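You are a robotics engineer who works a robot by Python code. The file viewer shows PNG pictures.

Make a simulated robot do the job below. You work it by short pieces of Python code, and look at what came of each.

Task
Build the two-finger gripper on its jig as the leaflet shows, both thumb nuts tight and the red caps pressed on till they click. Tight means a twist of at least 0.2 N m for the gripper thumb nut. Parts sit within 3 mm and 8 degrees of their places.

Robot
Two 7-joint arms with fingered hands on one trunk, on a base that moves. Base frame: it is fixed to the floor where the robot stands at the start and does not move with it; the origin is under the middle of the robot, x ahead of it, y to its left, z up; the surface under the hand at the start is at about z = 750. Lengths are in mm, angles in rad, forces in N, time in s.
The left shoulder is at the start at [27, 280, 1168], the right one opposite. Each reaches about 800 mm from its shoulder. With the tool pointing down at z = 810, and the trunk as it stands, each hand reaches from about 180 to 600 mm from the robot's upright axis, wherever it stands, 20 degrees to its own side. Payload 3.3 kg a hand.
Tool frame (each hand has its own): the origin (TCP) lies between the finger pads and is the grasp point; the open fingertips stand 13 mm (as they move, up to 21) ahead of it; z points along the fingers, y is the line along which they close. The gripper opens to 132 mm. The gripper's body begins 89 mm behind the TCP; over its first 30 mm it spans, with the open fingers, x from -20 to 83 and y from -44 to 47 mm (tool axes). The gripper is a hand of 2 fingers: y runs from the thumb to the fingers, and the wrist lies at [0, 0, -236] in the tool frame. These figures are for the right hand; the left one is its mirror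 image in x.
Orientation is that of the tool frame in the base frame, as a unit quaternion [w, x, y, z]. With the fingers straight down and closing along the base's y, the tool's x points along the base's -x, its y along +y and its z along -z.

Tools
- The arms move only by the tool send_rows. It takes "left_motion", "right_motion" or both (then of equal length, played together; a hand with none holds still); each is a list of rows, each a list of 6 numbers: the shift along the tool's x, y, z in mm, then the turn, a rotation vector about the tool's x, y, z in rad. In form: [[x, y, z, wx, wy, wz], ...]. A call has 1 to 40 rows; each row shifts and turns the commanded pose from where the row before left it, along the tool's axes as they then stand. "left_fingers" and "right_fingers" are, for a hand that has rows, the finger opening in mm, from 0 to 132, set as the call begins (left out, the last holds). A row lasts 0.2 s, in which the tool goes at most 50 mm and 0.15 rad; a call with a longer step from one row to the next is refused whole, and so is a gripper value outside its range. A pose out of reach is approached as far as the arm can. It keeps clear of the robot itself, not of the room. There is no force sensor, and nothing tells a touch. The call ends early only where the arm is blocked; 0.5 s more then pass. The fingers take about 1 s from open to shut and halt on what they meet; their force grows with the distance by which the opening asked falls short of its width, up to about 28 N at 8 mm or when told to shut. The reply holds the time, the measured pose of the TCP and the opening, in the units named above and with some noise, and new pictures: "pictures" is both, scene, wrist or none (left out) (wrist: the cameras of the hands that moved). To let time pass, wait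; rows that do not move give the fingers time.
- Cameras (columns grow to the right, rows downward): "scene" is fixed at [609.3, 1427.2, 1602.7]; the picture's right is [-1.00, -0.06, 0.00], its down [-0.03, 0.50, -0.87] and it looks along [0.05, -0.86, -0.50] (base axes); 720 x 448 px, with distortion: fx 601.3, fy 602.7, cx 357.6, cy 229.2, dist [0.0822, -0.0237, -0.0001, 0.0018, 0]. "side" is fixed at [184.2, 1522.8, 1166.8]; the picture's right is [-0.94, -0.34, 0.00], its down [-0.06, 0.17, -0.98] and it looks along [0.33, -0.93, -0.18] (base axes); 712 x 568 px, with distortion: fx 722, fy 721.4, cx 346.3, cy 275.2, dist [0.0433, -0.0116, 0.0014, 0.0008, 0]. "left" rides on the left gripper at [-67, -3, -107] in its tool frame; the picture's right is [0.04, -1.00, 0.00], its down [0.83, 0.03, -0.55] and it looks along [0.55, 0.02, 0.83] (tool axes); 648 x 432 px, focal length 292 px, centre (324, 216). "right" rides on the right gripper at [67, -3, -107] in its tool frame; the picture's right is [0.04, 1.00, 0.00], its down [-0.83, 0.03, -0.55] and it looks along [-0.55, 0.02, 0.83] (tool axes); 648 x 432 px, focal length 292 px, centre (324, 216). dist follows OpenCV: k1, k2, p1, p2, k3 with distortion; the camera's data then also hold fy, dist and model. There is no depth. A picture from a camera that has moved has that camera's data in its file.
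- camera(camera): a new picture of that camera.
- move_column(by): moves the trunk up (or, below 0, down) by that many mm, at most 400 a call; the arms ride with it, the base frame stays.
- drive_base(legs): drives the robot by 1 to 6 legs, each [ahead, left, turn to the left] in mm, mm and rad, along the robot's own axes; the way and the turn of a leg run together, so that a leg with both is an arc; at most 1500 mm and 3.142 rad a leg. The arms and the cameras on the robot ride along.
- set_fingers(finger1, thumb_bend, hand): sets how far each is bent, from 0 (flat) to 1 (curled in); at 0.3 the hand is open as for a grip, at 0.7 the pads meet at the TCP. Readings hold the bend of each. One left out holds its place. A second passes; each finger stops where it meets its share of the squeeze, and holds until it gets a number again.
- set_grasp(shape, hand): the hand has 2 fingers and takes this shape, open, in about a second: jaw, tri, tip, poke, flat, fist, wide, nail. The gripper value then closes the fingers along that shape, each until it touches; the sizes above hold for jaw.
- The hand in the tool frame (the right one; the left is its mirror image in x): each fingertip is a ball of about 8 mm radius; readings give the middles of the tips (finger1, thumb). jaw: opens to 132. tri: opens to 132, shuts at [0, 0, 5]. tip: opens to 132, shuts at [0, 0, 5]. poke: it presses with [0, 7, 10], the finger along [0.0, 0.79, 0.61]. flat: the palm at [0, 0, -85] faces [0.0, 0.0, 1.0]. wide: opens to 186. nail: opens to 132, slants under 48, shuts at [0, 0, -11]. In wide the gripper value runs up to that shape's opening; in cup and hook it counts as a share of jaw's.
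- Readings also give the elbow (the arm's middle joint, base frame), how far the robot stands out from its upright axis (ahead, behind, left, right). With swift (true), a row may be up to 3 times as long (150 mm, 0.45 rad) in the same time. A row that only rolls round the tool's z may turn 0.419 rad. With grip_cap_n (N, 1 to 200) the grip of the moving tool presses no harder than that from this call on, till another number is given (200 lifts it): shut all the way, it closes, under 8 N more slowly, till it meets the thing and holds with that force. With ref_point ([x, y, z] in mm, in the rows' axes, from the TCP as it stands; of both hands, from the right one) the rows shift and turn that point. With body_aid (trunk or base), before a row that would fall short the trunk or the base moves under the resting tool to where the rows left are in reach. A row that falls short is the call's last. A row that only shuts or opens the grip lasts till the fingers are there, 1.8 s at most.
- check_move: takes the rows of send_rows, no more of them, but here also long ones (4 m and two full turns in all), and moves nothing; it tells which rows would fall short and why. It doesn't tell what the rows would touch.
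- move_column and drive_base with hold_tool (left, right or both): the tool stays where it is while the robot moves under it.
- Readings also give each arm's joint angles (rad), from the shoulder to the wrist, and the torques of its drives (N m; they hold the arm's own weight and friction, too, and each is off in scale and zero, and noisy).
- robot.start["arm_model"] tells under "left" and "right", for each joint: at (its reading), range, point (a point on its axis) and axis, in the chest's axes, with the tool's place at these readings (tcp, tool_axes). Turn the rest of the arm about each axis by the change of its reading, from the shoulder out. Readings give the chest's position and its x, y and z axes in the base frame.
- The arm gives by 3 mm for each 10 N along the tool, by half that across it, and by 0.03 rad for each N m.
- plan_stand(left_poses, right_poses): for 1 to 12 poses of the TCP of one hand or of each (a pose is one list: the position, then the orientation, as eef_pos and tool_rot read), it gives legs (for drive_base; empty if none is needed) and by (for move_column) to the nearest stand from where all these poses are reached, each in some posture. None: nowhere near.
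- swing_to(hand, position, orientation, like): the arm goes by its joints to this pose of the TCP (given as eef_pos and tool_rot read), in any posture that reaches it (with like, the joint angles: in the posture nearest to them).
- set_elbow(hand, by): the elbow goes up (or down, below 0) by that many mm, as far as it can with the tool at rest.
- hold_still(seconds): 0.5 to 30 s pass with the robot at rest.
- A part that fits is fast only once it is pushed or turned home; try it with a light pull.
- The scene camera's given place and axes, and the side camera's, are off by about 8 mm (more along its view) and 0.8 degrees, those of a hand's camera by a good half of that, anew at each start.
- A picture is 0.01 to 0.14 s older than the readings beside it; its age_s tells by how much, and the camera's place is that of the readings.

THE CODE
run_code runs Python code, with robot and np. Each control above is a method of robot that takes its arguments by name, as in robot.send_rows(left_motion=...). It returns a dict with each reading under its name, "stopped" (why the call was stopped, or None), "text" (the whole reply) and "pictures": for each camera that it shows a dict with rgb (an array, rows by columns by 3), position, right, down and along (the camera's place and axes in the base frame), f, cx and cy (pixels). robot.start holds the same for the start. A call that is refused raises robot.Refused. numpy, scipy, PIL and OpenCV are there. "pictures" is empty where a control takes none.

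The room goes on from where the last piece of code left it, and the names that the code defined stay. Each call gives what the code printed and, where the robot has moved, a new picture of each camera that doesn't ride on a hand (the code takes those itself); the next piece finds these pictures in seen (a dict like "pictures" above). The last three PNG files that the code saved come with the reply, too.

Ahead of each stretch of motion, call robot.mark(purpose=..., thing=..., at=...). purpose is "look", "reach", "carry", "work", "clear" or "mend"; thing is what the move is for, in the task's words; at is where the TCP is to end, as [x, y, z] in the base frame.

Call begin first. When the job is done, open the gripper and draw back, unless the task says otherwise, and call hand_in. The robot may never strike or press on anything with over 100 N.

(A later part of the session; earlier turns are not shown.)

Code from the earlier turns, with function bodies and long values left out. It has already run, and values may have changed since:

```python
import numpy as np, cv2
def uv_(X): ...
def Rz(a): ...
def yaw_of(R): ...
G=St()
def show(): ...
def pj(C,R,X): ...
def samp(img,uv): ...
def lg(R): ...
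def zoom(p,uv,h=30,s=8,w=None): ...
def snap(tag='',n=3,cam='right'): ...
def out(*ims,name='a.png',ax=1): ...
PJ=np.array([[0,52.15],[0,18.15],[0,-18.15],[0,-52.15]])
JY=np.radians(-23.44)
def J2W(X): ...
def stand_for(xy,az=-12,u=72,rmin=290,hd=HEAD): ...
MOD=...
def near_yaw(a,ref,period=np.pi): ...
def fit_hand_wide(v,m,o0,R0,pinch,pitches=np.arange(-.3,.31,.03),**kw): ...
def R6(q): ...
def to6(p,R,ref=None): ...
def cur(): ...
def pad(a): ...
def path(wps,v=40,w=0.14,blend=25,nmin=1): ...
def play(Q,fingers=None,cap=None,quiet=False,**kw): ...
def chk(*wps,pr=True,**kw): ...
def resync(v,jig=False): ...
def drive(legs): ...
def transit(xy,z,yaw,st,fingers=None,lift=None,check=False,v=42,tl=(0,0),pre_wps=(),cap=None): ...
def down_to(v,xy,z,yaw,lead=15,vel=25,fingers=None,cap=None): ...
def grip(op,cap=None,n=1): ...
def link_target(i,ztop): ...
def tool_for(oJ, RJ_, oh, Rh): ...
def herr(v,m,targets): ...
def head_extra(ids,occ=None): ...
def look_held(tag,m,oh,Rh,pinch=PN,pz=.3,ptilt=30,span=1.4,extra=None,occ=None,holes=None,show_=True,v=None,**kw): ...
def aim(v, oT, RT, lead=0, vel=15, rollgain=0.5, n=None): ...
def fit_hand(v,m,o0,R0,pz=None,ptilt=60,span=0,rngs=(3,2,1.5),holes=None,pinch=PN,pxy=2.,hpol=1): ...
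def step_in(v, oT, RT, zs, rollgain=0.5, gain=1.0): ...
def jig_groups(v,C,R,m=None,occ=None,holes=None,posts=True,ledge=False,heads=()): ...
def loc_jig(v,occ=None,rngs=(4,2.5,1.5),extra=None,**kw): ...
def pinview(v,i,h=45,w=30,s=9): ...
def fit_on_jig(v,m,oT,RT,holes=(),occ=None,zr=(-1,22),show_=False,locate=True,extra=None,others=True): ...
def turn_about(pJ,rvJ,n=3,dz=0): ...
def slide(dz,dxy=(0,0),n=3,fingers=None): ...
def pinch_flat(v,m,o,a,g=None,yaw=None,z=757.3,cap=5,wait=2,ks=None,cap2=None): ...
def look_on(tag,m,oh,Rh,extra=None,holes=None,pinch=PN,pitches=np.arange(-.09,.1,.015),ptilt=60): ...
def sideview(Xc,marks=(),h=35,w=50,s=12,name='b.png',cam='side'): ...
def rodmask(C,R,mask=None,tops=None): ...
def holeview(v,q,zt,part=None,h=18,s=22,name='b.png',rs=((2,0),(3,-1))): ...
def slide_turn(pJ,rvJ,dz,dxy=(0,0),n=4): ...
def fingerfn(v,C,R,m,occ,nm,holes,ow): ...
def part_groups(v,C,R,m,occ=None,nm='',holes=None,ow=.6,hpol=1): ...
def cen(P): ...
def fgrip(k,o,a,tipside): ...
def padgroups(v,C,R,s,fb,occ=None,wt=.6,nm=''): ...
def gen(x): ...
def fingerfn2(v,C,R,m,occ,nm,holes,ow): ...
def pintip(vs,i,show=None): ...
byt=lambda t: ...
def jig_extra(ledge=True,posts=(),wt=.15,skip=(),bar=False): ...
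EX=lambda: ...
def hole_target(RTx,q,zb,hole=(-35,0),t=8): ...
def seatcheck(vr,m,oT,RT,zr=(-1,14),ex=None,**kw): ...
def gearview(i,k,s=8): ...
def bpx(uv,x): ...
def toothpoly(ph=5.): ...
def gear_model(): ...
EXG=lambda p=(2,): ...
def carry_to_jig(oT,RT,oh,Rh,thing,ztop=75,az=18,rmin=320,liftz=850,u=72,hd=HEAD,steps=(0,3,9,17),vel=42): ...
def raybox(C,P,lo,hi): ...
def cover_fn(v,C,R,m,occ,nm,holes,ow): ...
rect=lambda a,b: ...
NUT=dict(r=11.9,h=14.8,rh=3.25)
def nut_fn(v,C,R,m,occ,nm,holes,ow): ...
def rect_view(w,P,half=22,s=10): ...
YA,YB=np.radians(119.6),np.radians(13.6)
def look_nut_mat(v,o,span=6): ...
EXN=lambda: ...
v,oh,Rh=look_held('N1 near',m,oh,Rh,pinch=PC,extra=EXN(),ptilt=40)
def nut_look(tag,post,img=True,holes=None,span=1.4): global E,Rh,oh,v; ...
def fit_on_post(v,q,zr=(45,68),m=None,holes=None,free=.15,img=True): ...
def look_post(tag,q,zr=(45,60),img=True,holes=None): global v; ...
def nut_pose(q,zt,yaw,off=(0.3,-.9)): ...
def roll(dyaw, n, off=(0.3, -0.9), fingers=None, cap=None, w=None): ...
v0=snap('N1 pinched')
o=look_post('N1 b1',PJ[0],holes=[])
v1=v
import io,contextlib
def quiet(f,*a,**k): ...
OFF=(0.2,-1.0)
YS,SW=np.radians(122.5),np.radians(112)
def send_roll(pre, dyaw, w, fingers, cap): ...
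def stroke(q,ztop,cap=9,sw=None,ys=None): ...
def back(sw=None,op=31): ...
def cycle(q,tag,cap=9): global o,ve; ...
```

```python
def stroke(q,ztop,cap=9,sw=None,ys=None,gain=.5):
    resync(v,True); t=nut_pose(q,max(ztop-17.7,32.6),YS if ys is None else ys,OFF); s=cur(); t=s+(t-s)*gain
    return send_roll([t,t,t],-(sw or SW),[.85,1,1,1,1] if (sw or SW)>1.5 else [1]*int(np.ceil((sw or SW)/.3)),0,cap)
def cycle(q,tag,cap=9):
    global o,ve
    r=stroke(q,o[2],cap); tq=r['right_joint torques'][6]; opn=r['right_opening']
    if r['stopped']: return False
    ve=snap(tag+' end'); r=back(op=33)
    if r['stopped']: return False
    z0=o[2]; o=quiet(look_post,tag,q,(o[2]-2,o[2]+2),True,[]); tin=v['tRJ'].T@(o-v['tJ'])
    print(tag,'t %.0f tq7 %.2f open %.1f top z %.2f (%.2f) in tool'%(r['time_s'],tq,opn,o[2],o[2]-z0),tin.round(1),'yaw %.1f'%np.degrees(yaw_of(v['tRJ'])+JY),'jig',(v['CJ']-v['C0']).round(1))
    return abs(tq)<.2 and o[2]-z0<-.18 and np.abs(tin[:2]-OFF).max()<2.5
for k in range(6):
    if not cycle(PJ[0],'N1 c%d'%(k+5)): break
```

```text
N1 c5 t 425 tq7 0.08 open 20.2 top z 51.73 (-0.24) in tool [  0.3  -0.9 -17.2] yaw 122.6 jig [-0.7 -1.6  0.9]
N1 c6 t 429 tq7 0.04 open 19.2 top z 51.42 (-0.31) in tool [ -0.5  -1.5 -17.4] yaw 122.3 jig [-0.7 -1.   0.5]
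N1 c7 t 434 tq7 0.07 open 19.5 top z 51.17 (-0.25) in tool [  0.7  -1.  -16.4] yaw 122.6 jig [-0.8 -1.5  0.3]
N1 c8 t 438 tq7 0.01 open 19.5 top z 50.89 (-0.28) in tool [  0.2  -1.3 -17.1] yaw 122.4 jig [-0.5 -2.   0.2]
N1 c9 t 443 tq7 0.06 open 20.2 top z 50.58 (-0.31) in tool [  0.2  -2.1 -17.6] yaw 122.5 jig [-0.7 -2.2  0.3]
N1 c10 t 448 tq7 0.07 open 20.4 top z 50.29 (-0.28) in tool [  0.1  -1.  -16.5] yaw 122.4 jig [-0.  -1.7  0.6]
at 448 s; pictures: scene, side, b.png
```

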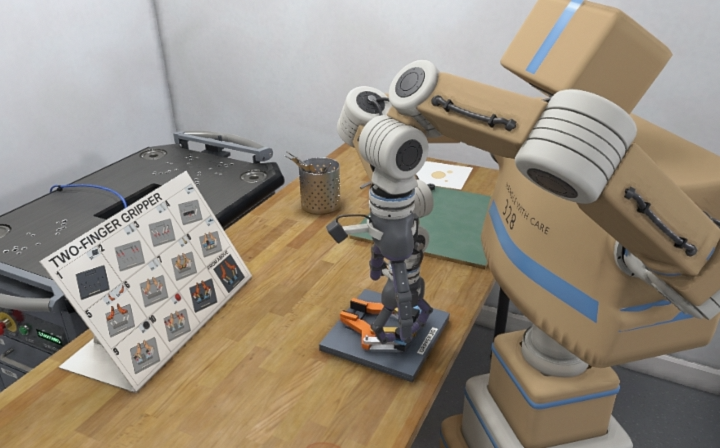

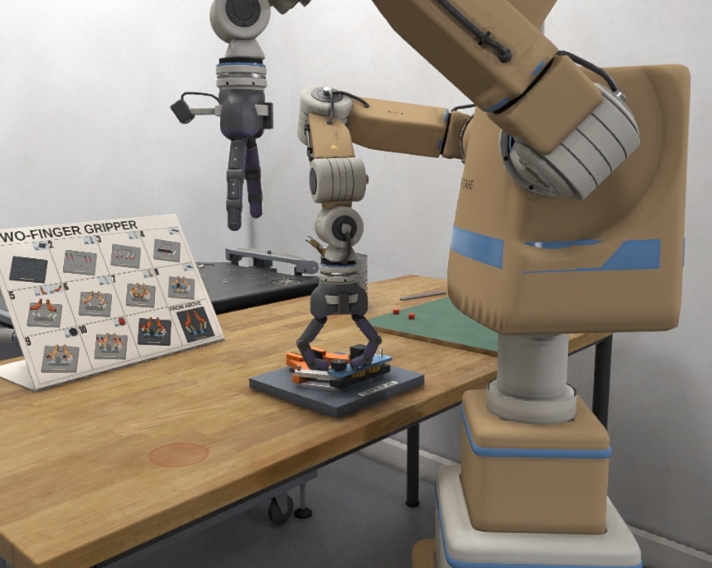

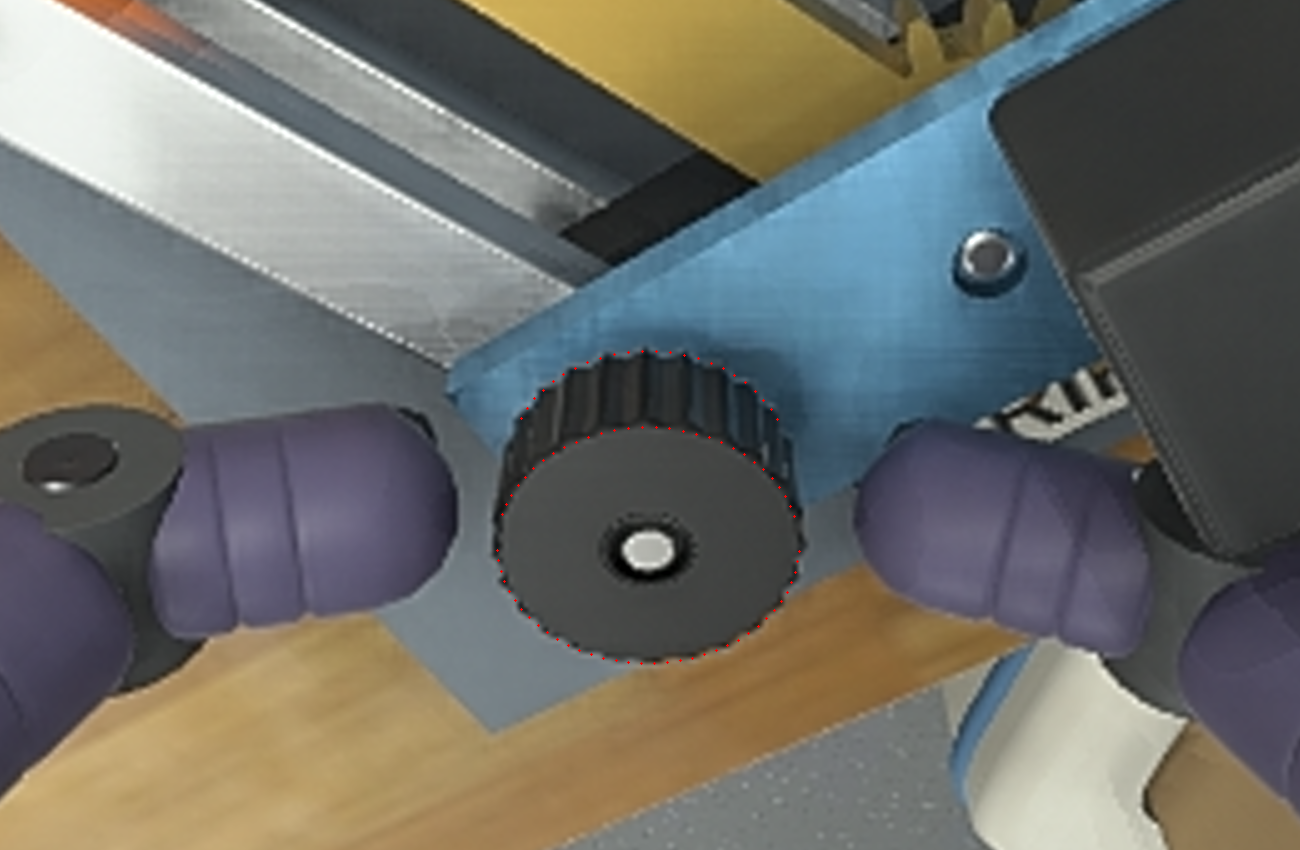

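```python
def cycle2(q,tag,cap=12):
    global o,ve
    r=stroke(q,o[2],cap); tq=r['right_joint torques'][6]; opn=r['right_opening']
    if r['stopped']: return False
    if abs(tq-.04)>.13: print(tag,'torque',tq,'open',opn); show(); return False
    r=back(op=33)
    if r['stopped']: return False
    z0=o[2]; o=quiet(look_post,tag,q,(o[2]-2,o[2]+2),True,[]); tin=v['tRJ'].T@(o-v['tJ'])
    print(tag,'t %.0f tq7 %.2f open %.1f top z %.2f (%.2f) in tool'%(r['time_s'],tq,opn,o[2],o[2]-z0),tin.round(1),'yaw %.1f'%np.degrees(yaw_of(v['tRJ'])+JY),'jig',(v['CJ']-v['C0']).round(1))
    return o[2]-z0<-.18 and np.abs(tin[:2]-OFF).max()<2.5
for k in range(6):
    if not cycle2(PJ[0],'N1 c%d'%(k+11)): break
```

```text
N1 c11 t 452 tq7 0.02 open 19.6 top z 50.01 (-0.28) in tool [  0.1  -0.9 -17.3] yaw 122.6 jig [-0.1 -1.2  0.3]
N1 c12 t 457 tq7 -0.01 open 20.3 top z 49.76 (-0.24) in tool [  1.    0.1 -17.5] yaw 122.5 jig [-0.5 -1.2  0.5]
N1 c13 t 462 tq7 -0.02 open 20.2 top z 49.45 (-0.31) in tool [  0.4  -0.1 -17. ] yaw 122.5 jig [-0.3 -2.4 -0.4]
N1 c14 t 466 tq7 -0.01 open 19.8 top z 49.18 (-0.27) in tool [ -0.5  -1.9 -17. ] yaw 122.6 jig [-0.5 -2.3  1. ]
N1 c15 torque 0.22 open 19.3
t 468.4 cmd [576.27 463.07 802.41] yaw 10.5 err [ 1.23  1.83 -0.41] rot(mrad) [ 4. -1. -2.] open 19.3 tips [[0.4, 17.4, -10.4], [-0.1, -19.5, -12.2]] 
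   q [ 1.68  0.11 -1.92  1.99 -1.23 -0.07  1.97] tq [16.09, -0.28, 3.71, -0.45, -0.83, -0.29, 0.22]
at 468 s; pictures: scene, side, b.png
```

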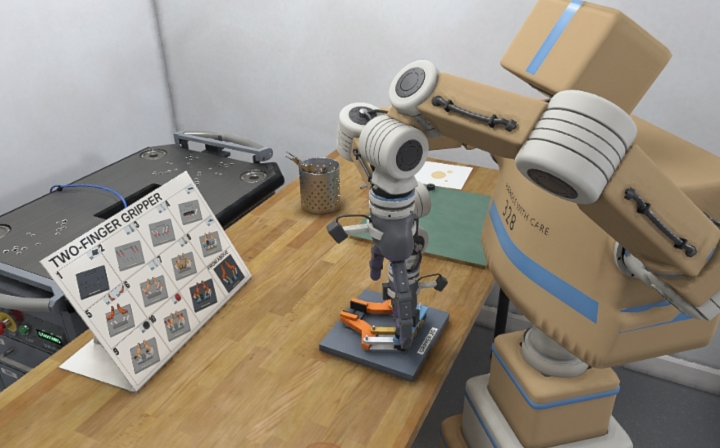

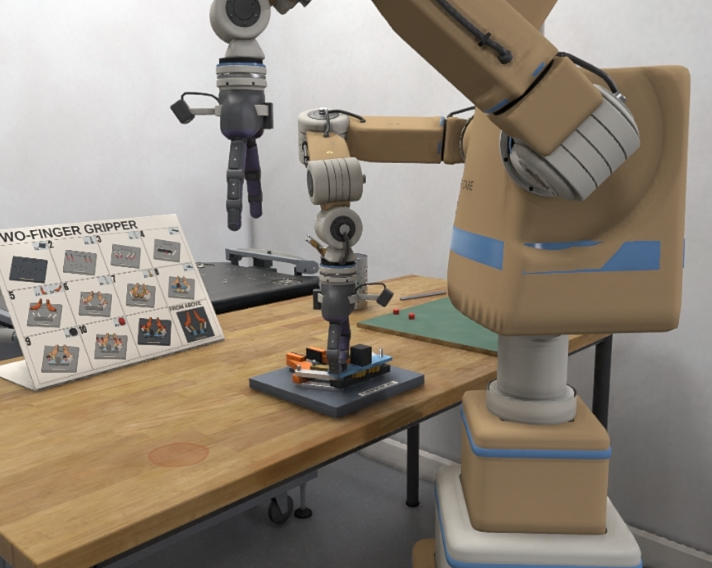

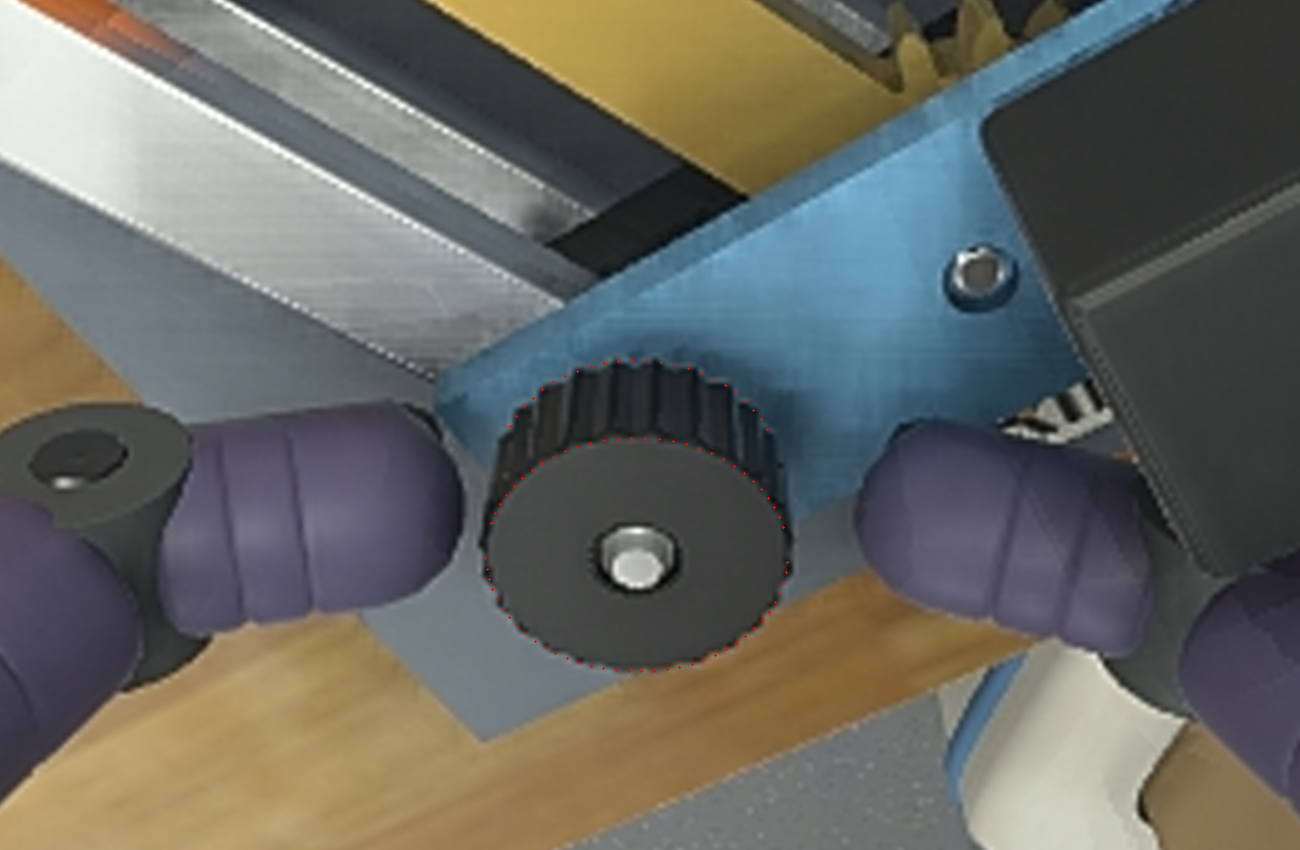

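```python
def tq7(n=3):
    T=[]
    for _ in range(n): r=robot.hold_still(seconds=.5); T.append(r['right_joint torques'])
    G.last=r; T=np.array(T); print('tq7',T[:,6],'mean',T.mean(0).round(2)); return T[:,6].mean()
tq7(2)
o=look_post('N1 seated',PJ[0],(47,52),True,[]); print('jig',(v['CJ']-v['C0']).round(2))
print('free readings of joint 7:',np.mean([r['right_joint torques'][6] for _,_,r in G.log[-60:]]),np.std([r['right_joint torques'][6] for _,_,r in G.log[-60:]]))
```

```text
tq7 [0.21 0.2 ] mean [16.73  0.08  3.86  0.12 -0.74 -0.16  0.2 ]
e-x n35 +0.53/0.08  e+x n24 +0.05/0.10  e+y n43 -0.05/0.15  lab n25 +0.22/0.10  pl3 n6 -1.58/0.02  pl5 n29 -0.01/0.32  pl6 n55 -0.29/0.37  pl7 n34 -0.10/0.41  pl8 n17 +0.64/0.39  pl9 n25 -0.70/0.56  pl10 n50 +0.23/0.72  pl11 n48 +1.19/0.13
jig fit d [-1.59 -1.96  0.87 -1.75 -1.91  0.85] sd [0.08 0.14 0.12 0.63 0.59 0.53] 
  tcpJ [-1.22 52.58 33.14] tool-cmd [-0.77  0.35  0.74] [ 0.2 -1.3 -0.2]
near n17 +0.02/0.09  far n26 -0.07/0.44  foot n24 +0.09/0.46
on post: top z 49.05 dxy [-0.03  0.01] tilt [1. 2.] sd 0.19 in tool [ -0.76  -1.01 -15.91]
jig [-1.59 -1.96  0.87]
free readings of joint 7: 0.01583333333333333 0.05060604926510488
at 469 s; pictures: scene, side, b.png
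```

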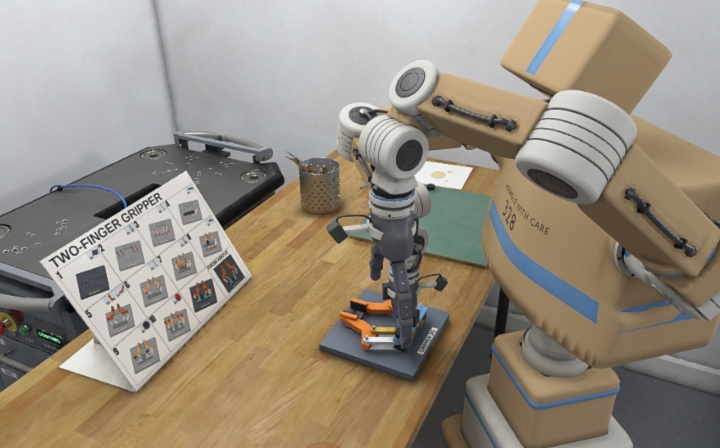

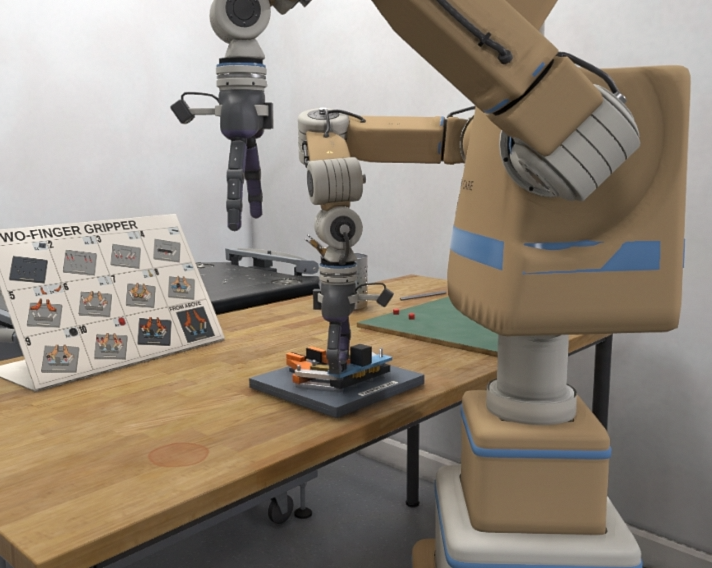

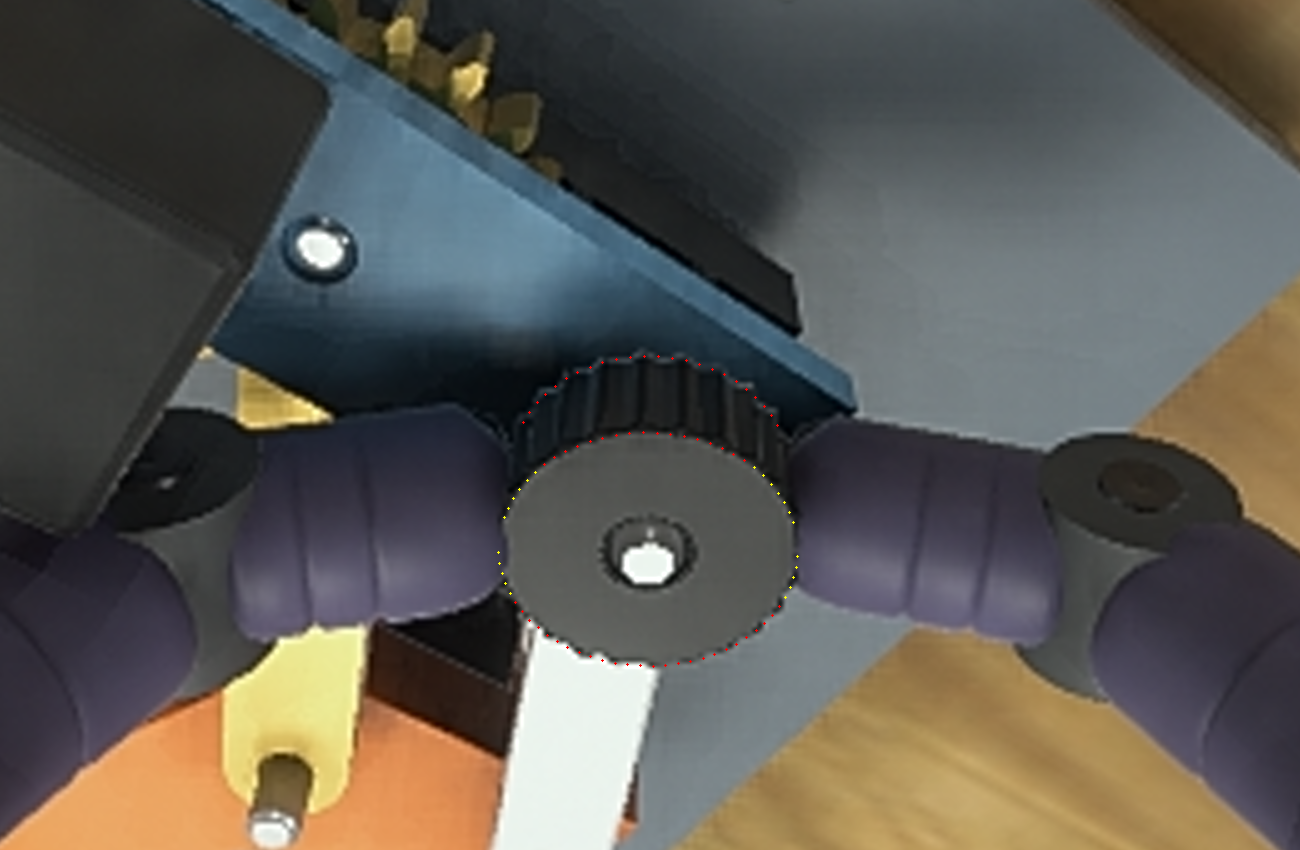

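```python
resync(v,True); r=back(np.radians(90),op=33)
o=quiet(look_post,'N1 b15',PJ[0],(47,52),True,[]); print(o,v['tRJ'].T@(o-v['tJ']))
r=stroke(PJ[0],o[2],cap=22,sw=np.radians(22),ys=G.yaw,gain=.8); show(); t_=tq7(1)
va=snap('N1 t1')
def ribphase(v,q,z):
    a_=np.arctan2(*(v['CJ'][:2]-q)[::-1])+np.radians(np.arange(-38,38,.5)); S=0
    for dz in np.arange(2.5,9.1,.5):
        P=np.c_[q+12.75*np.c_[np.cos(a_),np.sin(a_)],np.full(len(a_),z-dz)]; S=S+samp(v['rgb'],pj(v['CJ'],v['RJ'],P)).mean(-1)
    S=S-np.polyval(np.polyfit(a_,S,3),a_); c=(S*np.hanning(len(a_))*np.exp(-1j*24*a_)).sum(); return (np.degrees(-np.angle(c))/24)%15,abs(c)/len(a_)
print('rib',ribphase(v,PJ[0],49))
o=quiet(look_post,'N1 t1',PJ[0],(47,52),True,[]); print(o,'rib',ribphase(v,PJ[0],49),'yaw',np.degrees(yaw_of(v['tRJ'])+JY),'jig',(v['CJ']-v['C0']).round(2))
```

```text
[ 0.04 52.33 49.17] [ -0.45  -0.74 -17.13]
t 473.2 cmd [575.59 462.84 802.49] yaw 78.5 err [1.51 1.96 0.41] rot(mrad) [ 1. -2.  0.] open 19.6 tips [[-0.2, 15.6, -11.7], [0.0, -20.3, -12.3]] 
   q [ 1.74  0.08 -2.    2.01 -1.14 -0.05  0.82] tq [16.22, -0.14, 3.96, 0.5, -0.22, 0.36, 0.08]
tq7 [0.13] mean [16.09 -0.28  3.72  1.   -0.22  0.4   0.13]
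rib (np.float64(0.7558110231526602), np.float64(22.130382398981318))
[-0.06 52.28 48.94] rib (np.float64(12.784591858668623), np.float64(27.513113031098925)) yaw 78.5527049143541 jig [-1.38 -2.34 -0.06]
at 474 s; pictures: scene, side, b.png
```

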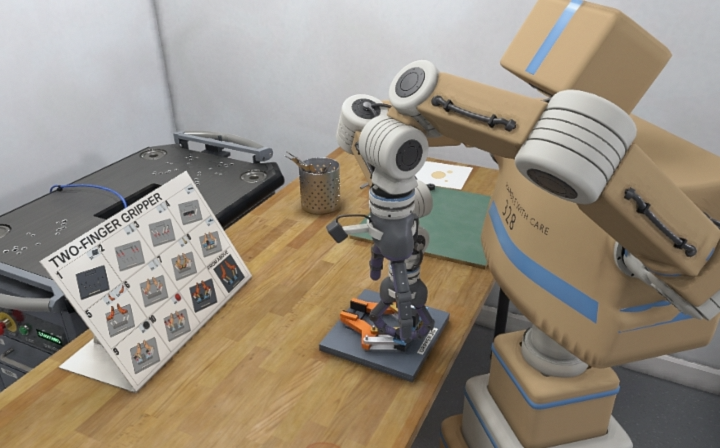

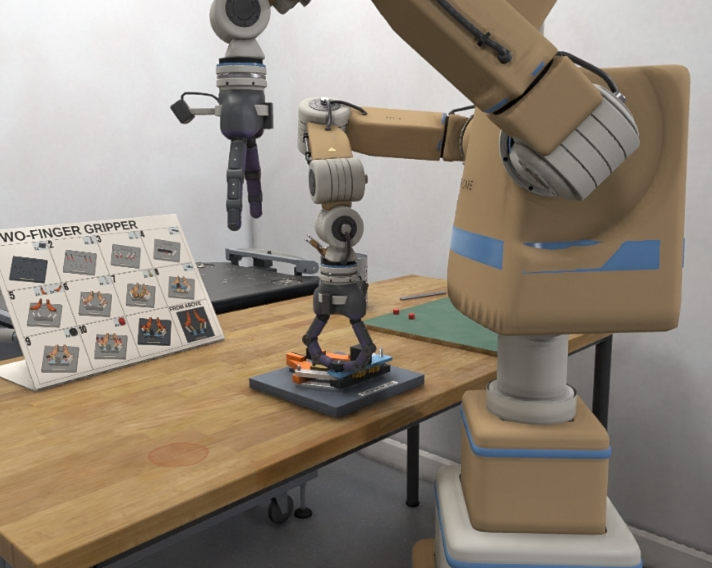

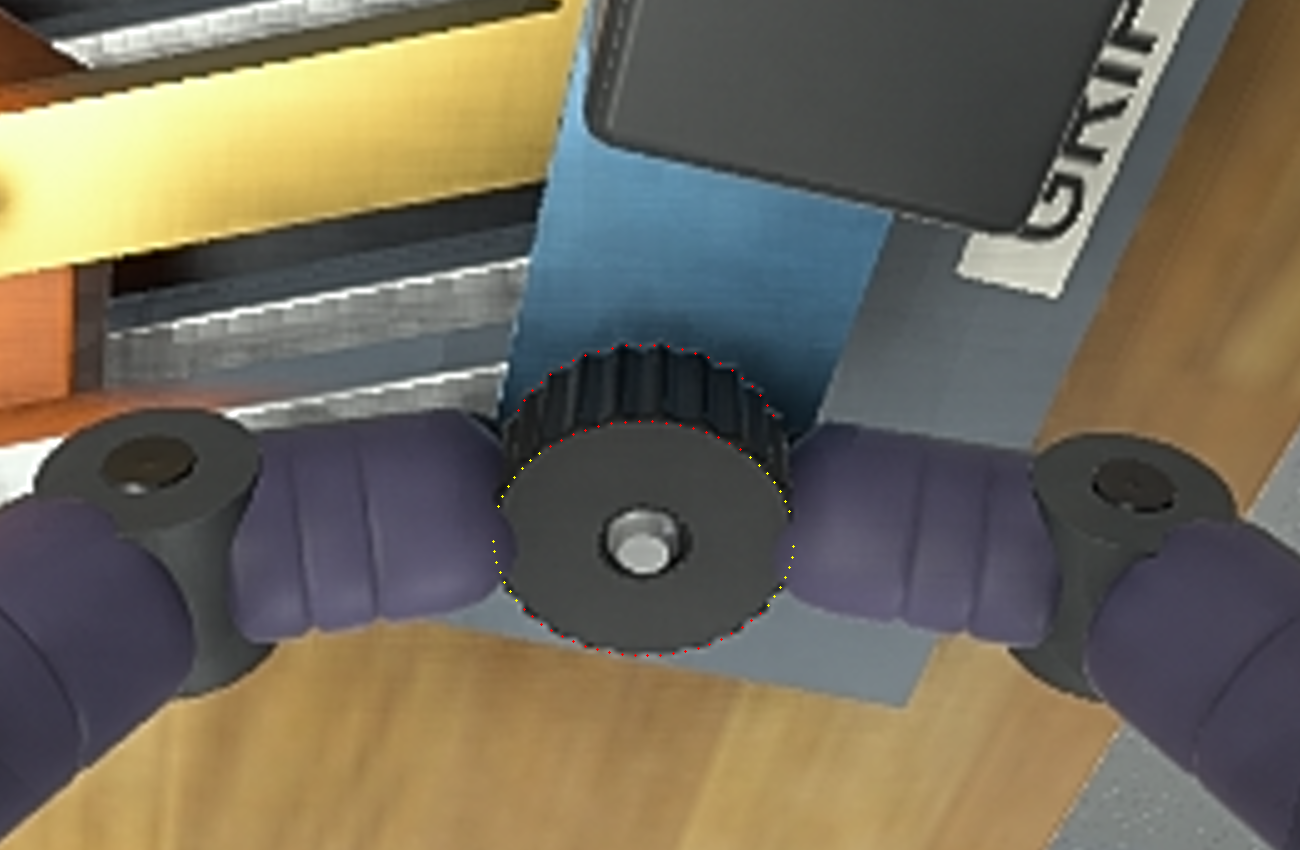

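```python
print(v['tJ'],v['tRJ'].T@(o-v['tJ']),G.last['right_bend'])
resync(v,True); s=cur(); t=nut_pose(PJ[0],31.3,s[3],OFF); print(t-s)
Q=[nut_pose(PJ[0],z_,s[3]-d_,OFF) for z_,d_ in ((32.2,.1),(31.3,.22))]
r=send_roll(Q,-.22,[1],0,22); show(); t_=tq7(1)
o=quiet(look_post,'N1 t2',PJ[0],(47,52),True,[]); print(o,v['tJ'],v['tRJ'].T@(o-v['tJ']),'rib',ribphase(v,PJ[0],49),'yaw',np.degrees(yaw_of(v['tRJ'])+JY),'jig',(v['CJ']-v['C0']).round(2))
```

```text
[-1.5  52.32 33.16] [  0.26  -1.43 -15.78] [0.71, 0.52]
[ 0.37 -0.36 -1.86  0.   -0.    0.  ]
t 474.6 cmd [575.76 463.29 801.3 ] yaw 53.3 err [ 0.94  0.51 -0.1 ] rot(mrad) [-4.  4.  1.] open 19.1 tips [[-0.2, 15.6, -11.7], [0.4, -19.1, -12.2]] 
   q [ 1.71  0.09 -1.97  1.99 -1.17 -0.06  1.23] tq [14.49, -0.36, 3.5, 0.76, -0.4, 0.2, 0.33]
tq7 [0.21] mean [14.79 -0.31  3.74  0.83 -0.28  0.16  0.21]
[ 0.07 52.15 48.73] [-1.34 51.3  32.51] [ -1.11  -1.14 -16.22] rib (np.float64(11.068271707815025), np.float64(18.785352482152454)) yaw 53.39653764453281 jig [-1.1  -2.4   0.61]
at 475 s; pictures: scene, side, b.png
```

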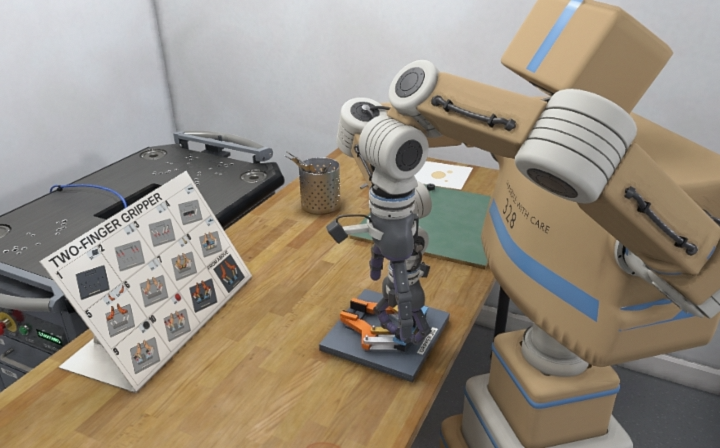

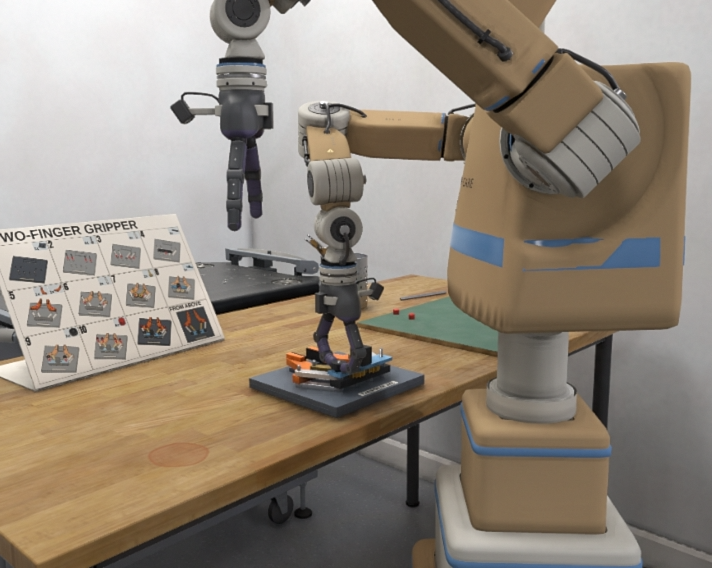

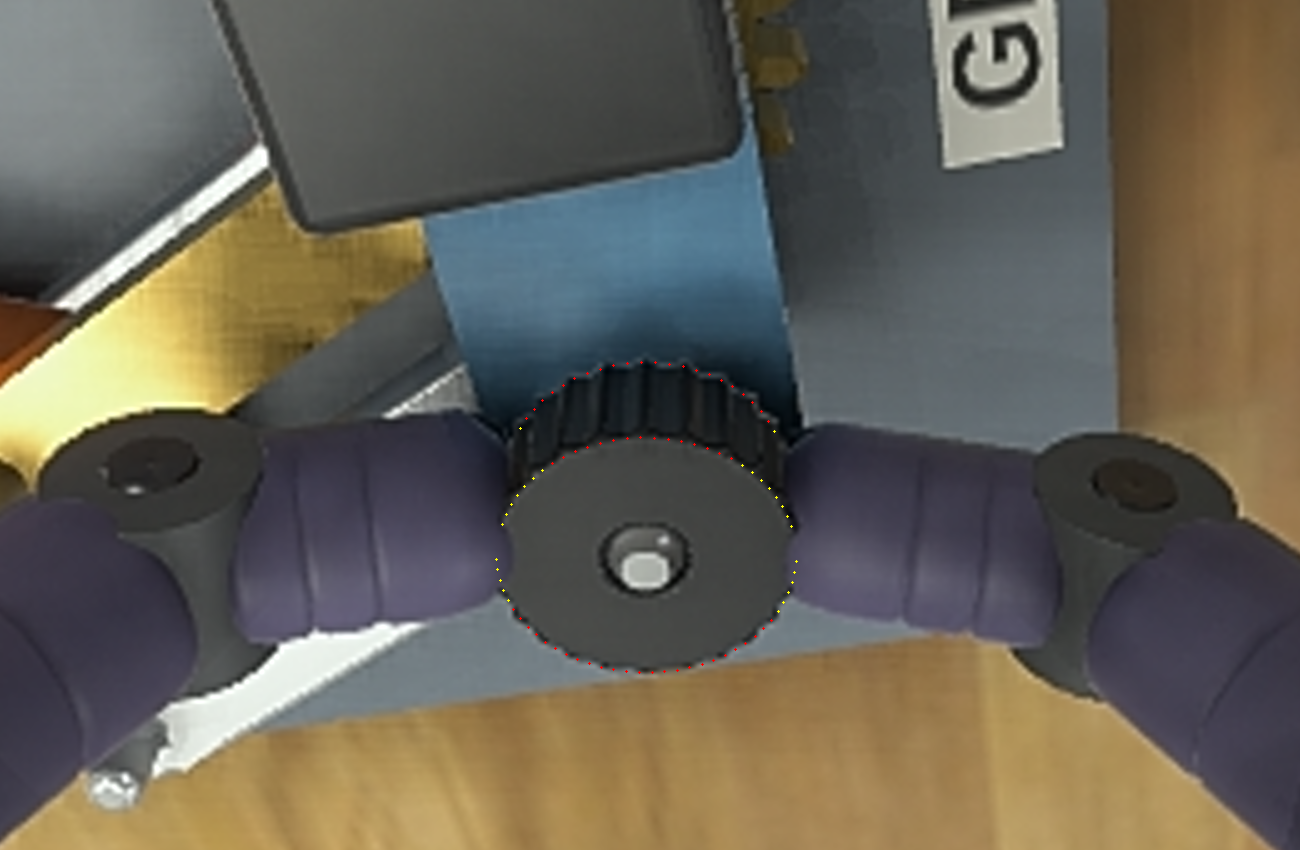

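```python
p0=ribphase(v,PJ[0],48.8)[0]
r=send_roll([],-np.radians(12),[1],0,22); print(r['right_joint torques'],r['right_opening']); t_=tq7(2)
o=quiet(look_post,'N1 t3',PJ[0],(47,52),True,[]); p1=ribphase(v,PJ[0],48.8)[0]
print(o,v['tJ'],'nut turned',-((p0-p1+1.5)%15-1.5),'yaw',np.degrees(yaw_of(v['tRJ'])+JY),'jig',(v['CJ']-v['C0']).round(2))
```

```text
[14.84, -0.48, 3.58, 0.93, -0.43, 0.04, 0.28] 19.0
tq7 [0.27 0.34] mean [15.35 -0.66  3.58  0.86 -0.46  0.17  0.31]
[ 0.05 52.12 48.82] [-1.49 51.34 32.86] nut turned -9.64106750824555 yaw 41.59753710503282 jig [-1.4  -2.53  1.14]
at 477 s; pictures: scene, side, b.png
```

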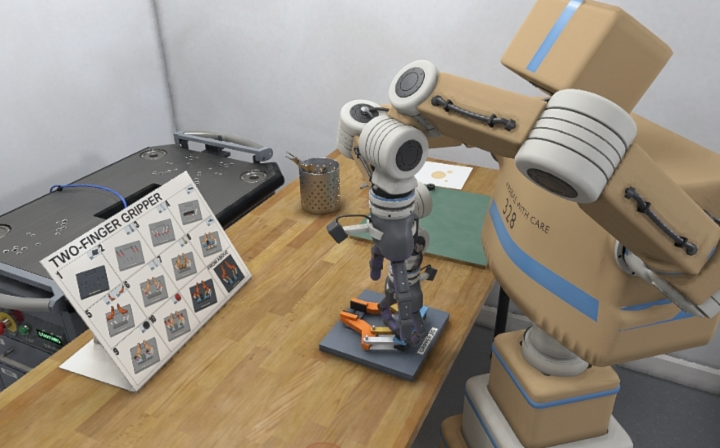

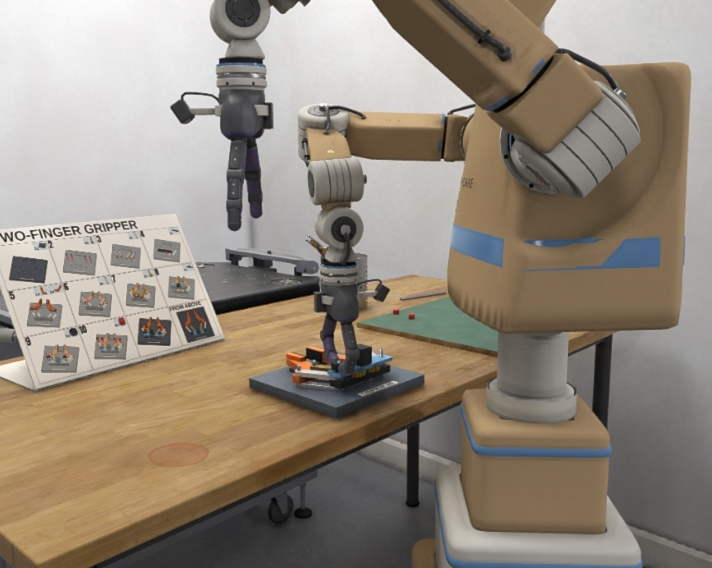

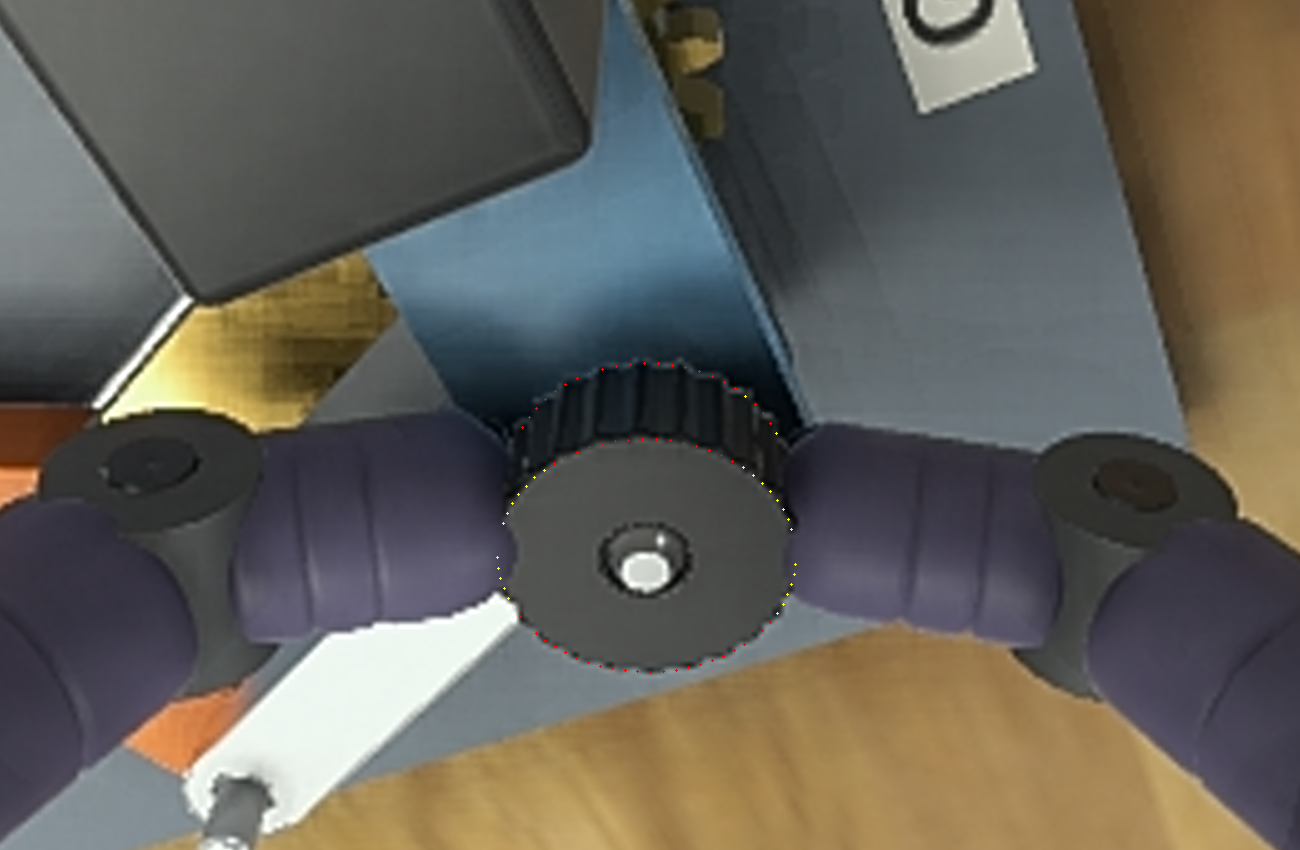

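```python
r=send_roll([],-np.radians(20),[1,1],0,22); print(r['right_joint torques'],r['right_opening']); t_=tq7(2)
o=quiet(look_post,'N1 t4',PJ[0],(47,52),True,[]); p2=ribphase(v,PJ[0],48.8)[0]
print(o,v['tJ'],'nut turned (mod 15)',-((p1-p2)%15),'yaw',np.degrees(yaw_of(v['tRJ'])+JY),'jig',(v['CJ']-v['C0']).round(2))
```

```text
[14.71, 0.07, 3.42, 0.37, -0.4, 0.06, 0.41] 19.2
tq7 [0.44 0.39] mean [15.5  -0.5   3.54  0.62 -0.58  0.12  0.42]
[-0.01 52.08 49.02] [-1.72 51.7  32.72] nut turned (mod 15) -14.943464167096261 yaw 22.067765546991982 jig [-1.38 -1.99  1.05]
at 479 s; pictures: scene, side, b.png
```

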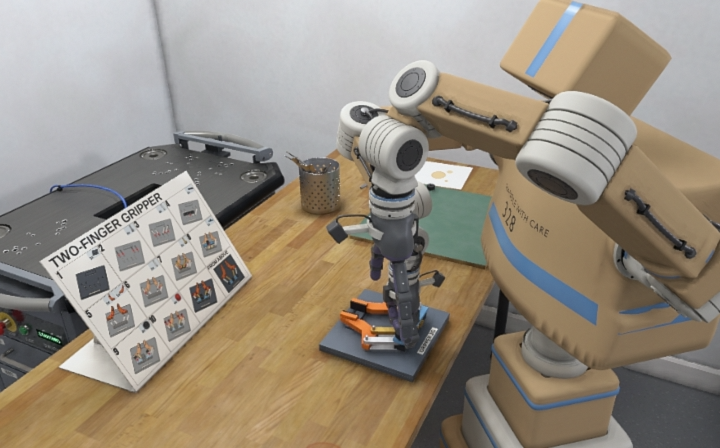

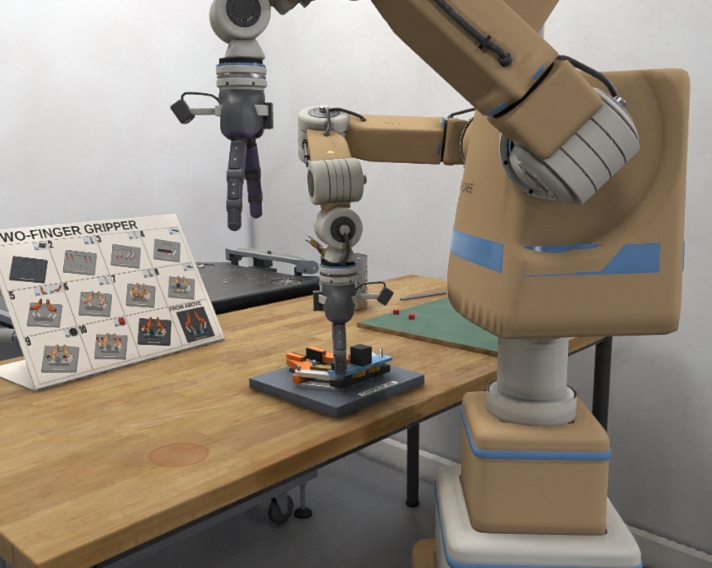

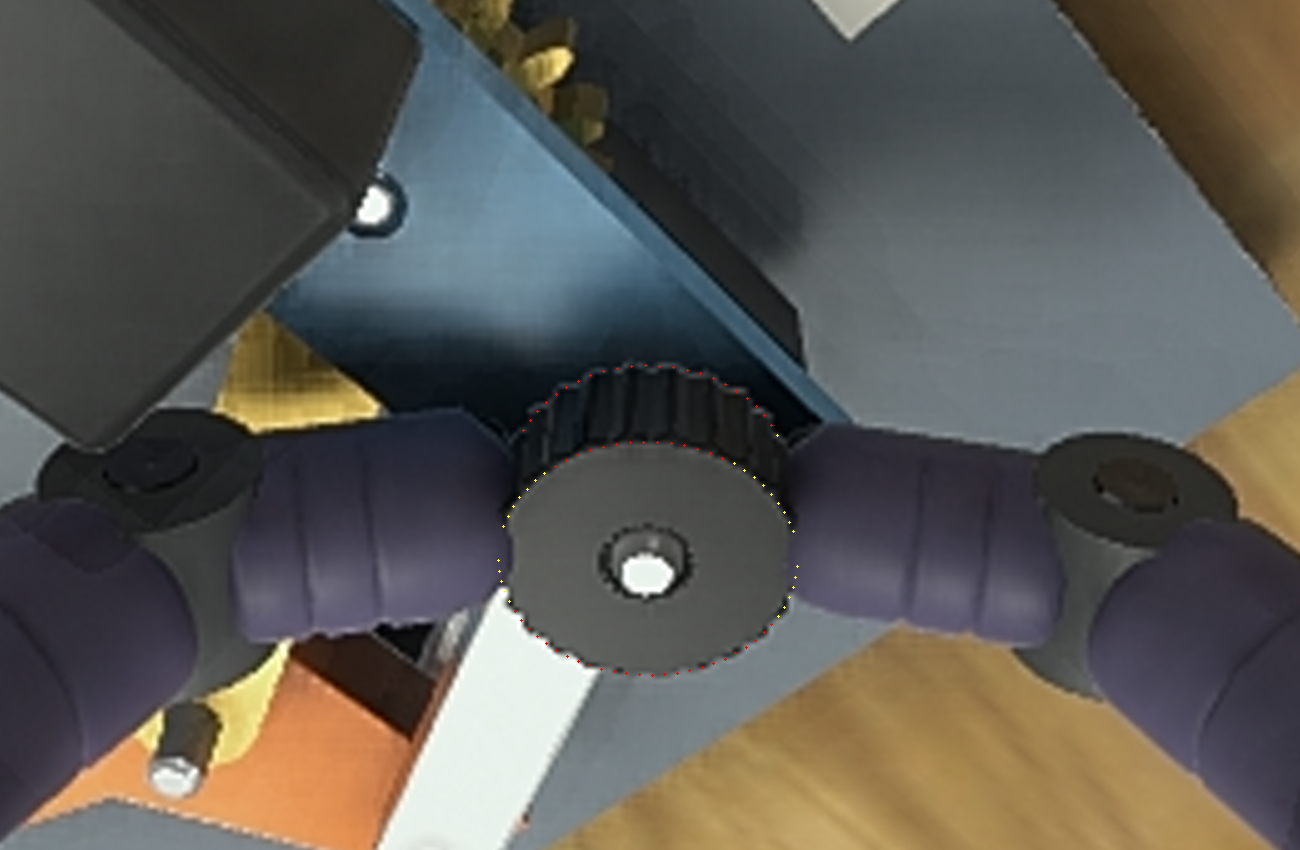

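```python
MOD['nut']['land']=False
G.placed.append((dict(t=15,holes=[],poly=MOD['nut']['poly'],land=False),np.r_[PJ[0],49.],np.eye(3)))
resync(v,True); s=cur()
o=np.array([473.6,-303.35,776.3])
for u,hd,az in ((72,.305,-25),(55,.25,-22),(40,.2,-20)):
    st,r_,az_=stand_for(o,az=az,rmin=300,u=u,hd=hd); print(u,st,r_,az_,uv_(st[:2]))
st,r_,az_=stand_for(o,az=-22,rmin=300,u=55,hd=.25); assert uv_(st[:2])[1]>-20
robot.mark(purpose='clear',thing='thumb nut',at=(G.p+[0,0,40]).tolist())
play([s,s+[0,0,3,0,0,0],s+[0,0,14,0,0,0]],fingers=36,cap=5,quiet=True)
vr=snap('N1 done'); out(zoom(vr,(321,200),85,5,130),name='c.png')
s=cur(); robot.mark(purpose='reach',thing='thumb nut',at=[o[0],o[1],759])
YA=np.radians(120.5)
r=transit(o,848,YA,st,lift=858,pre_wps=[s+[0,0,26,0,0,0]])
if r: v=snap('above N2'); o=look_nut_mat(v,o)
```

```text
72 [ 63.96 -33.51   0.3 ] 300 -19.551587323879502 [72.   -5.48]
55 [61.58  3.94  0.25] 319.4503168746948 -22.0 [55.   27.97]
40 [50.82 16.87  0.2 ] 344.5142354417129 -20.000000000000004 [40.   35.59]
base [51.8   5.4   0.26] None
t 488.4 cmd [ 466.87 -297.75  848.  ] yaw 121.1 err [ 0.23 -1.55 -1.9 ] rot(mrad) [  5.  -3. -19.] open 36.5 tips [[0.1, 25.5, -10.6], [-0.1, -27.2, -11.2]] 
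   q [ 2.05  1.09 -2.24  2.06 -1.23  0.05 -0.93] tq [12.18, -3.54, 4.39, -0.4, 0.06, -0.05, 0.04]
hole n28 +0.28/0.19  near n30 -0.09/0.16  far n36 +0.29/0.30  foot n24 +0.15/0.32
nut [ 471.54 -303.82  776.3 ] in tool [ 5.86 -1.07 69.66] tcp [ 467.48 -299.6   845.97]
at 488 s; pictures: scene, side, c.png, a.png, b.png
```

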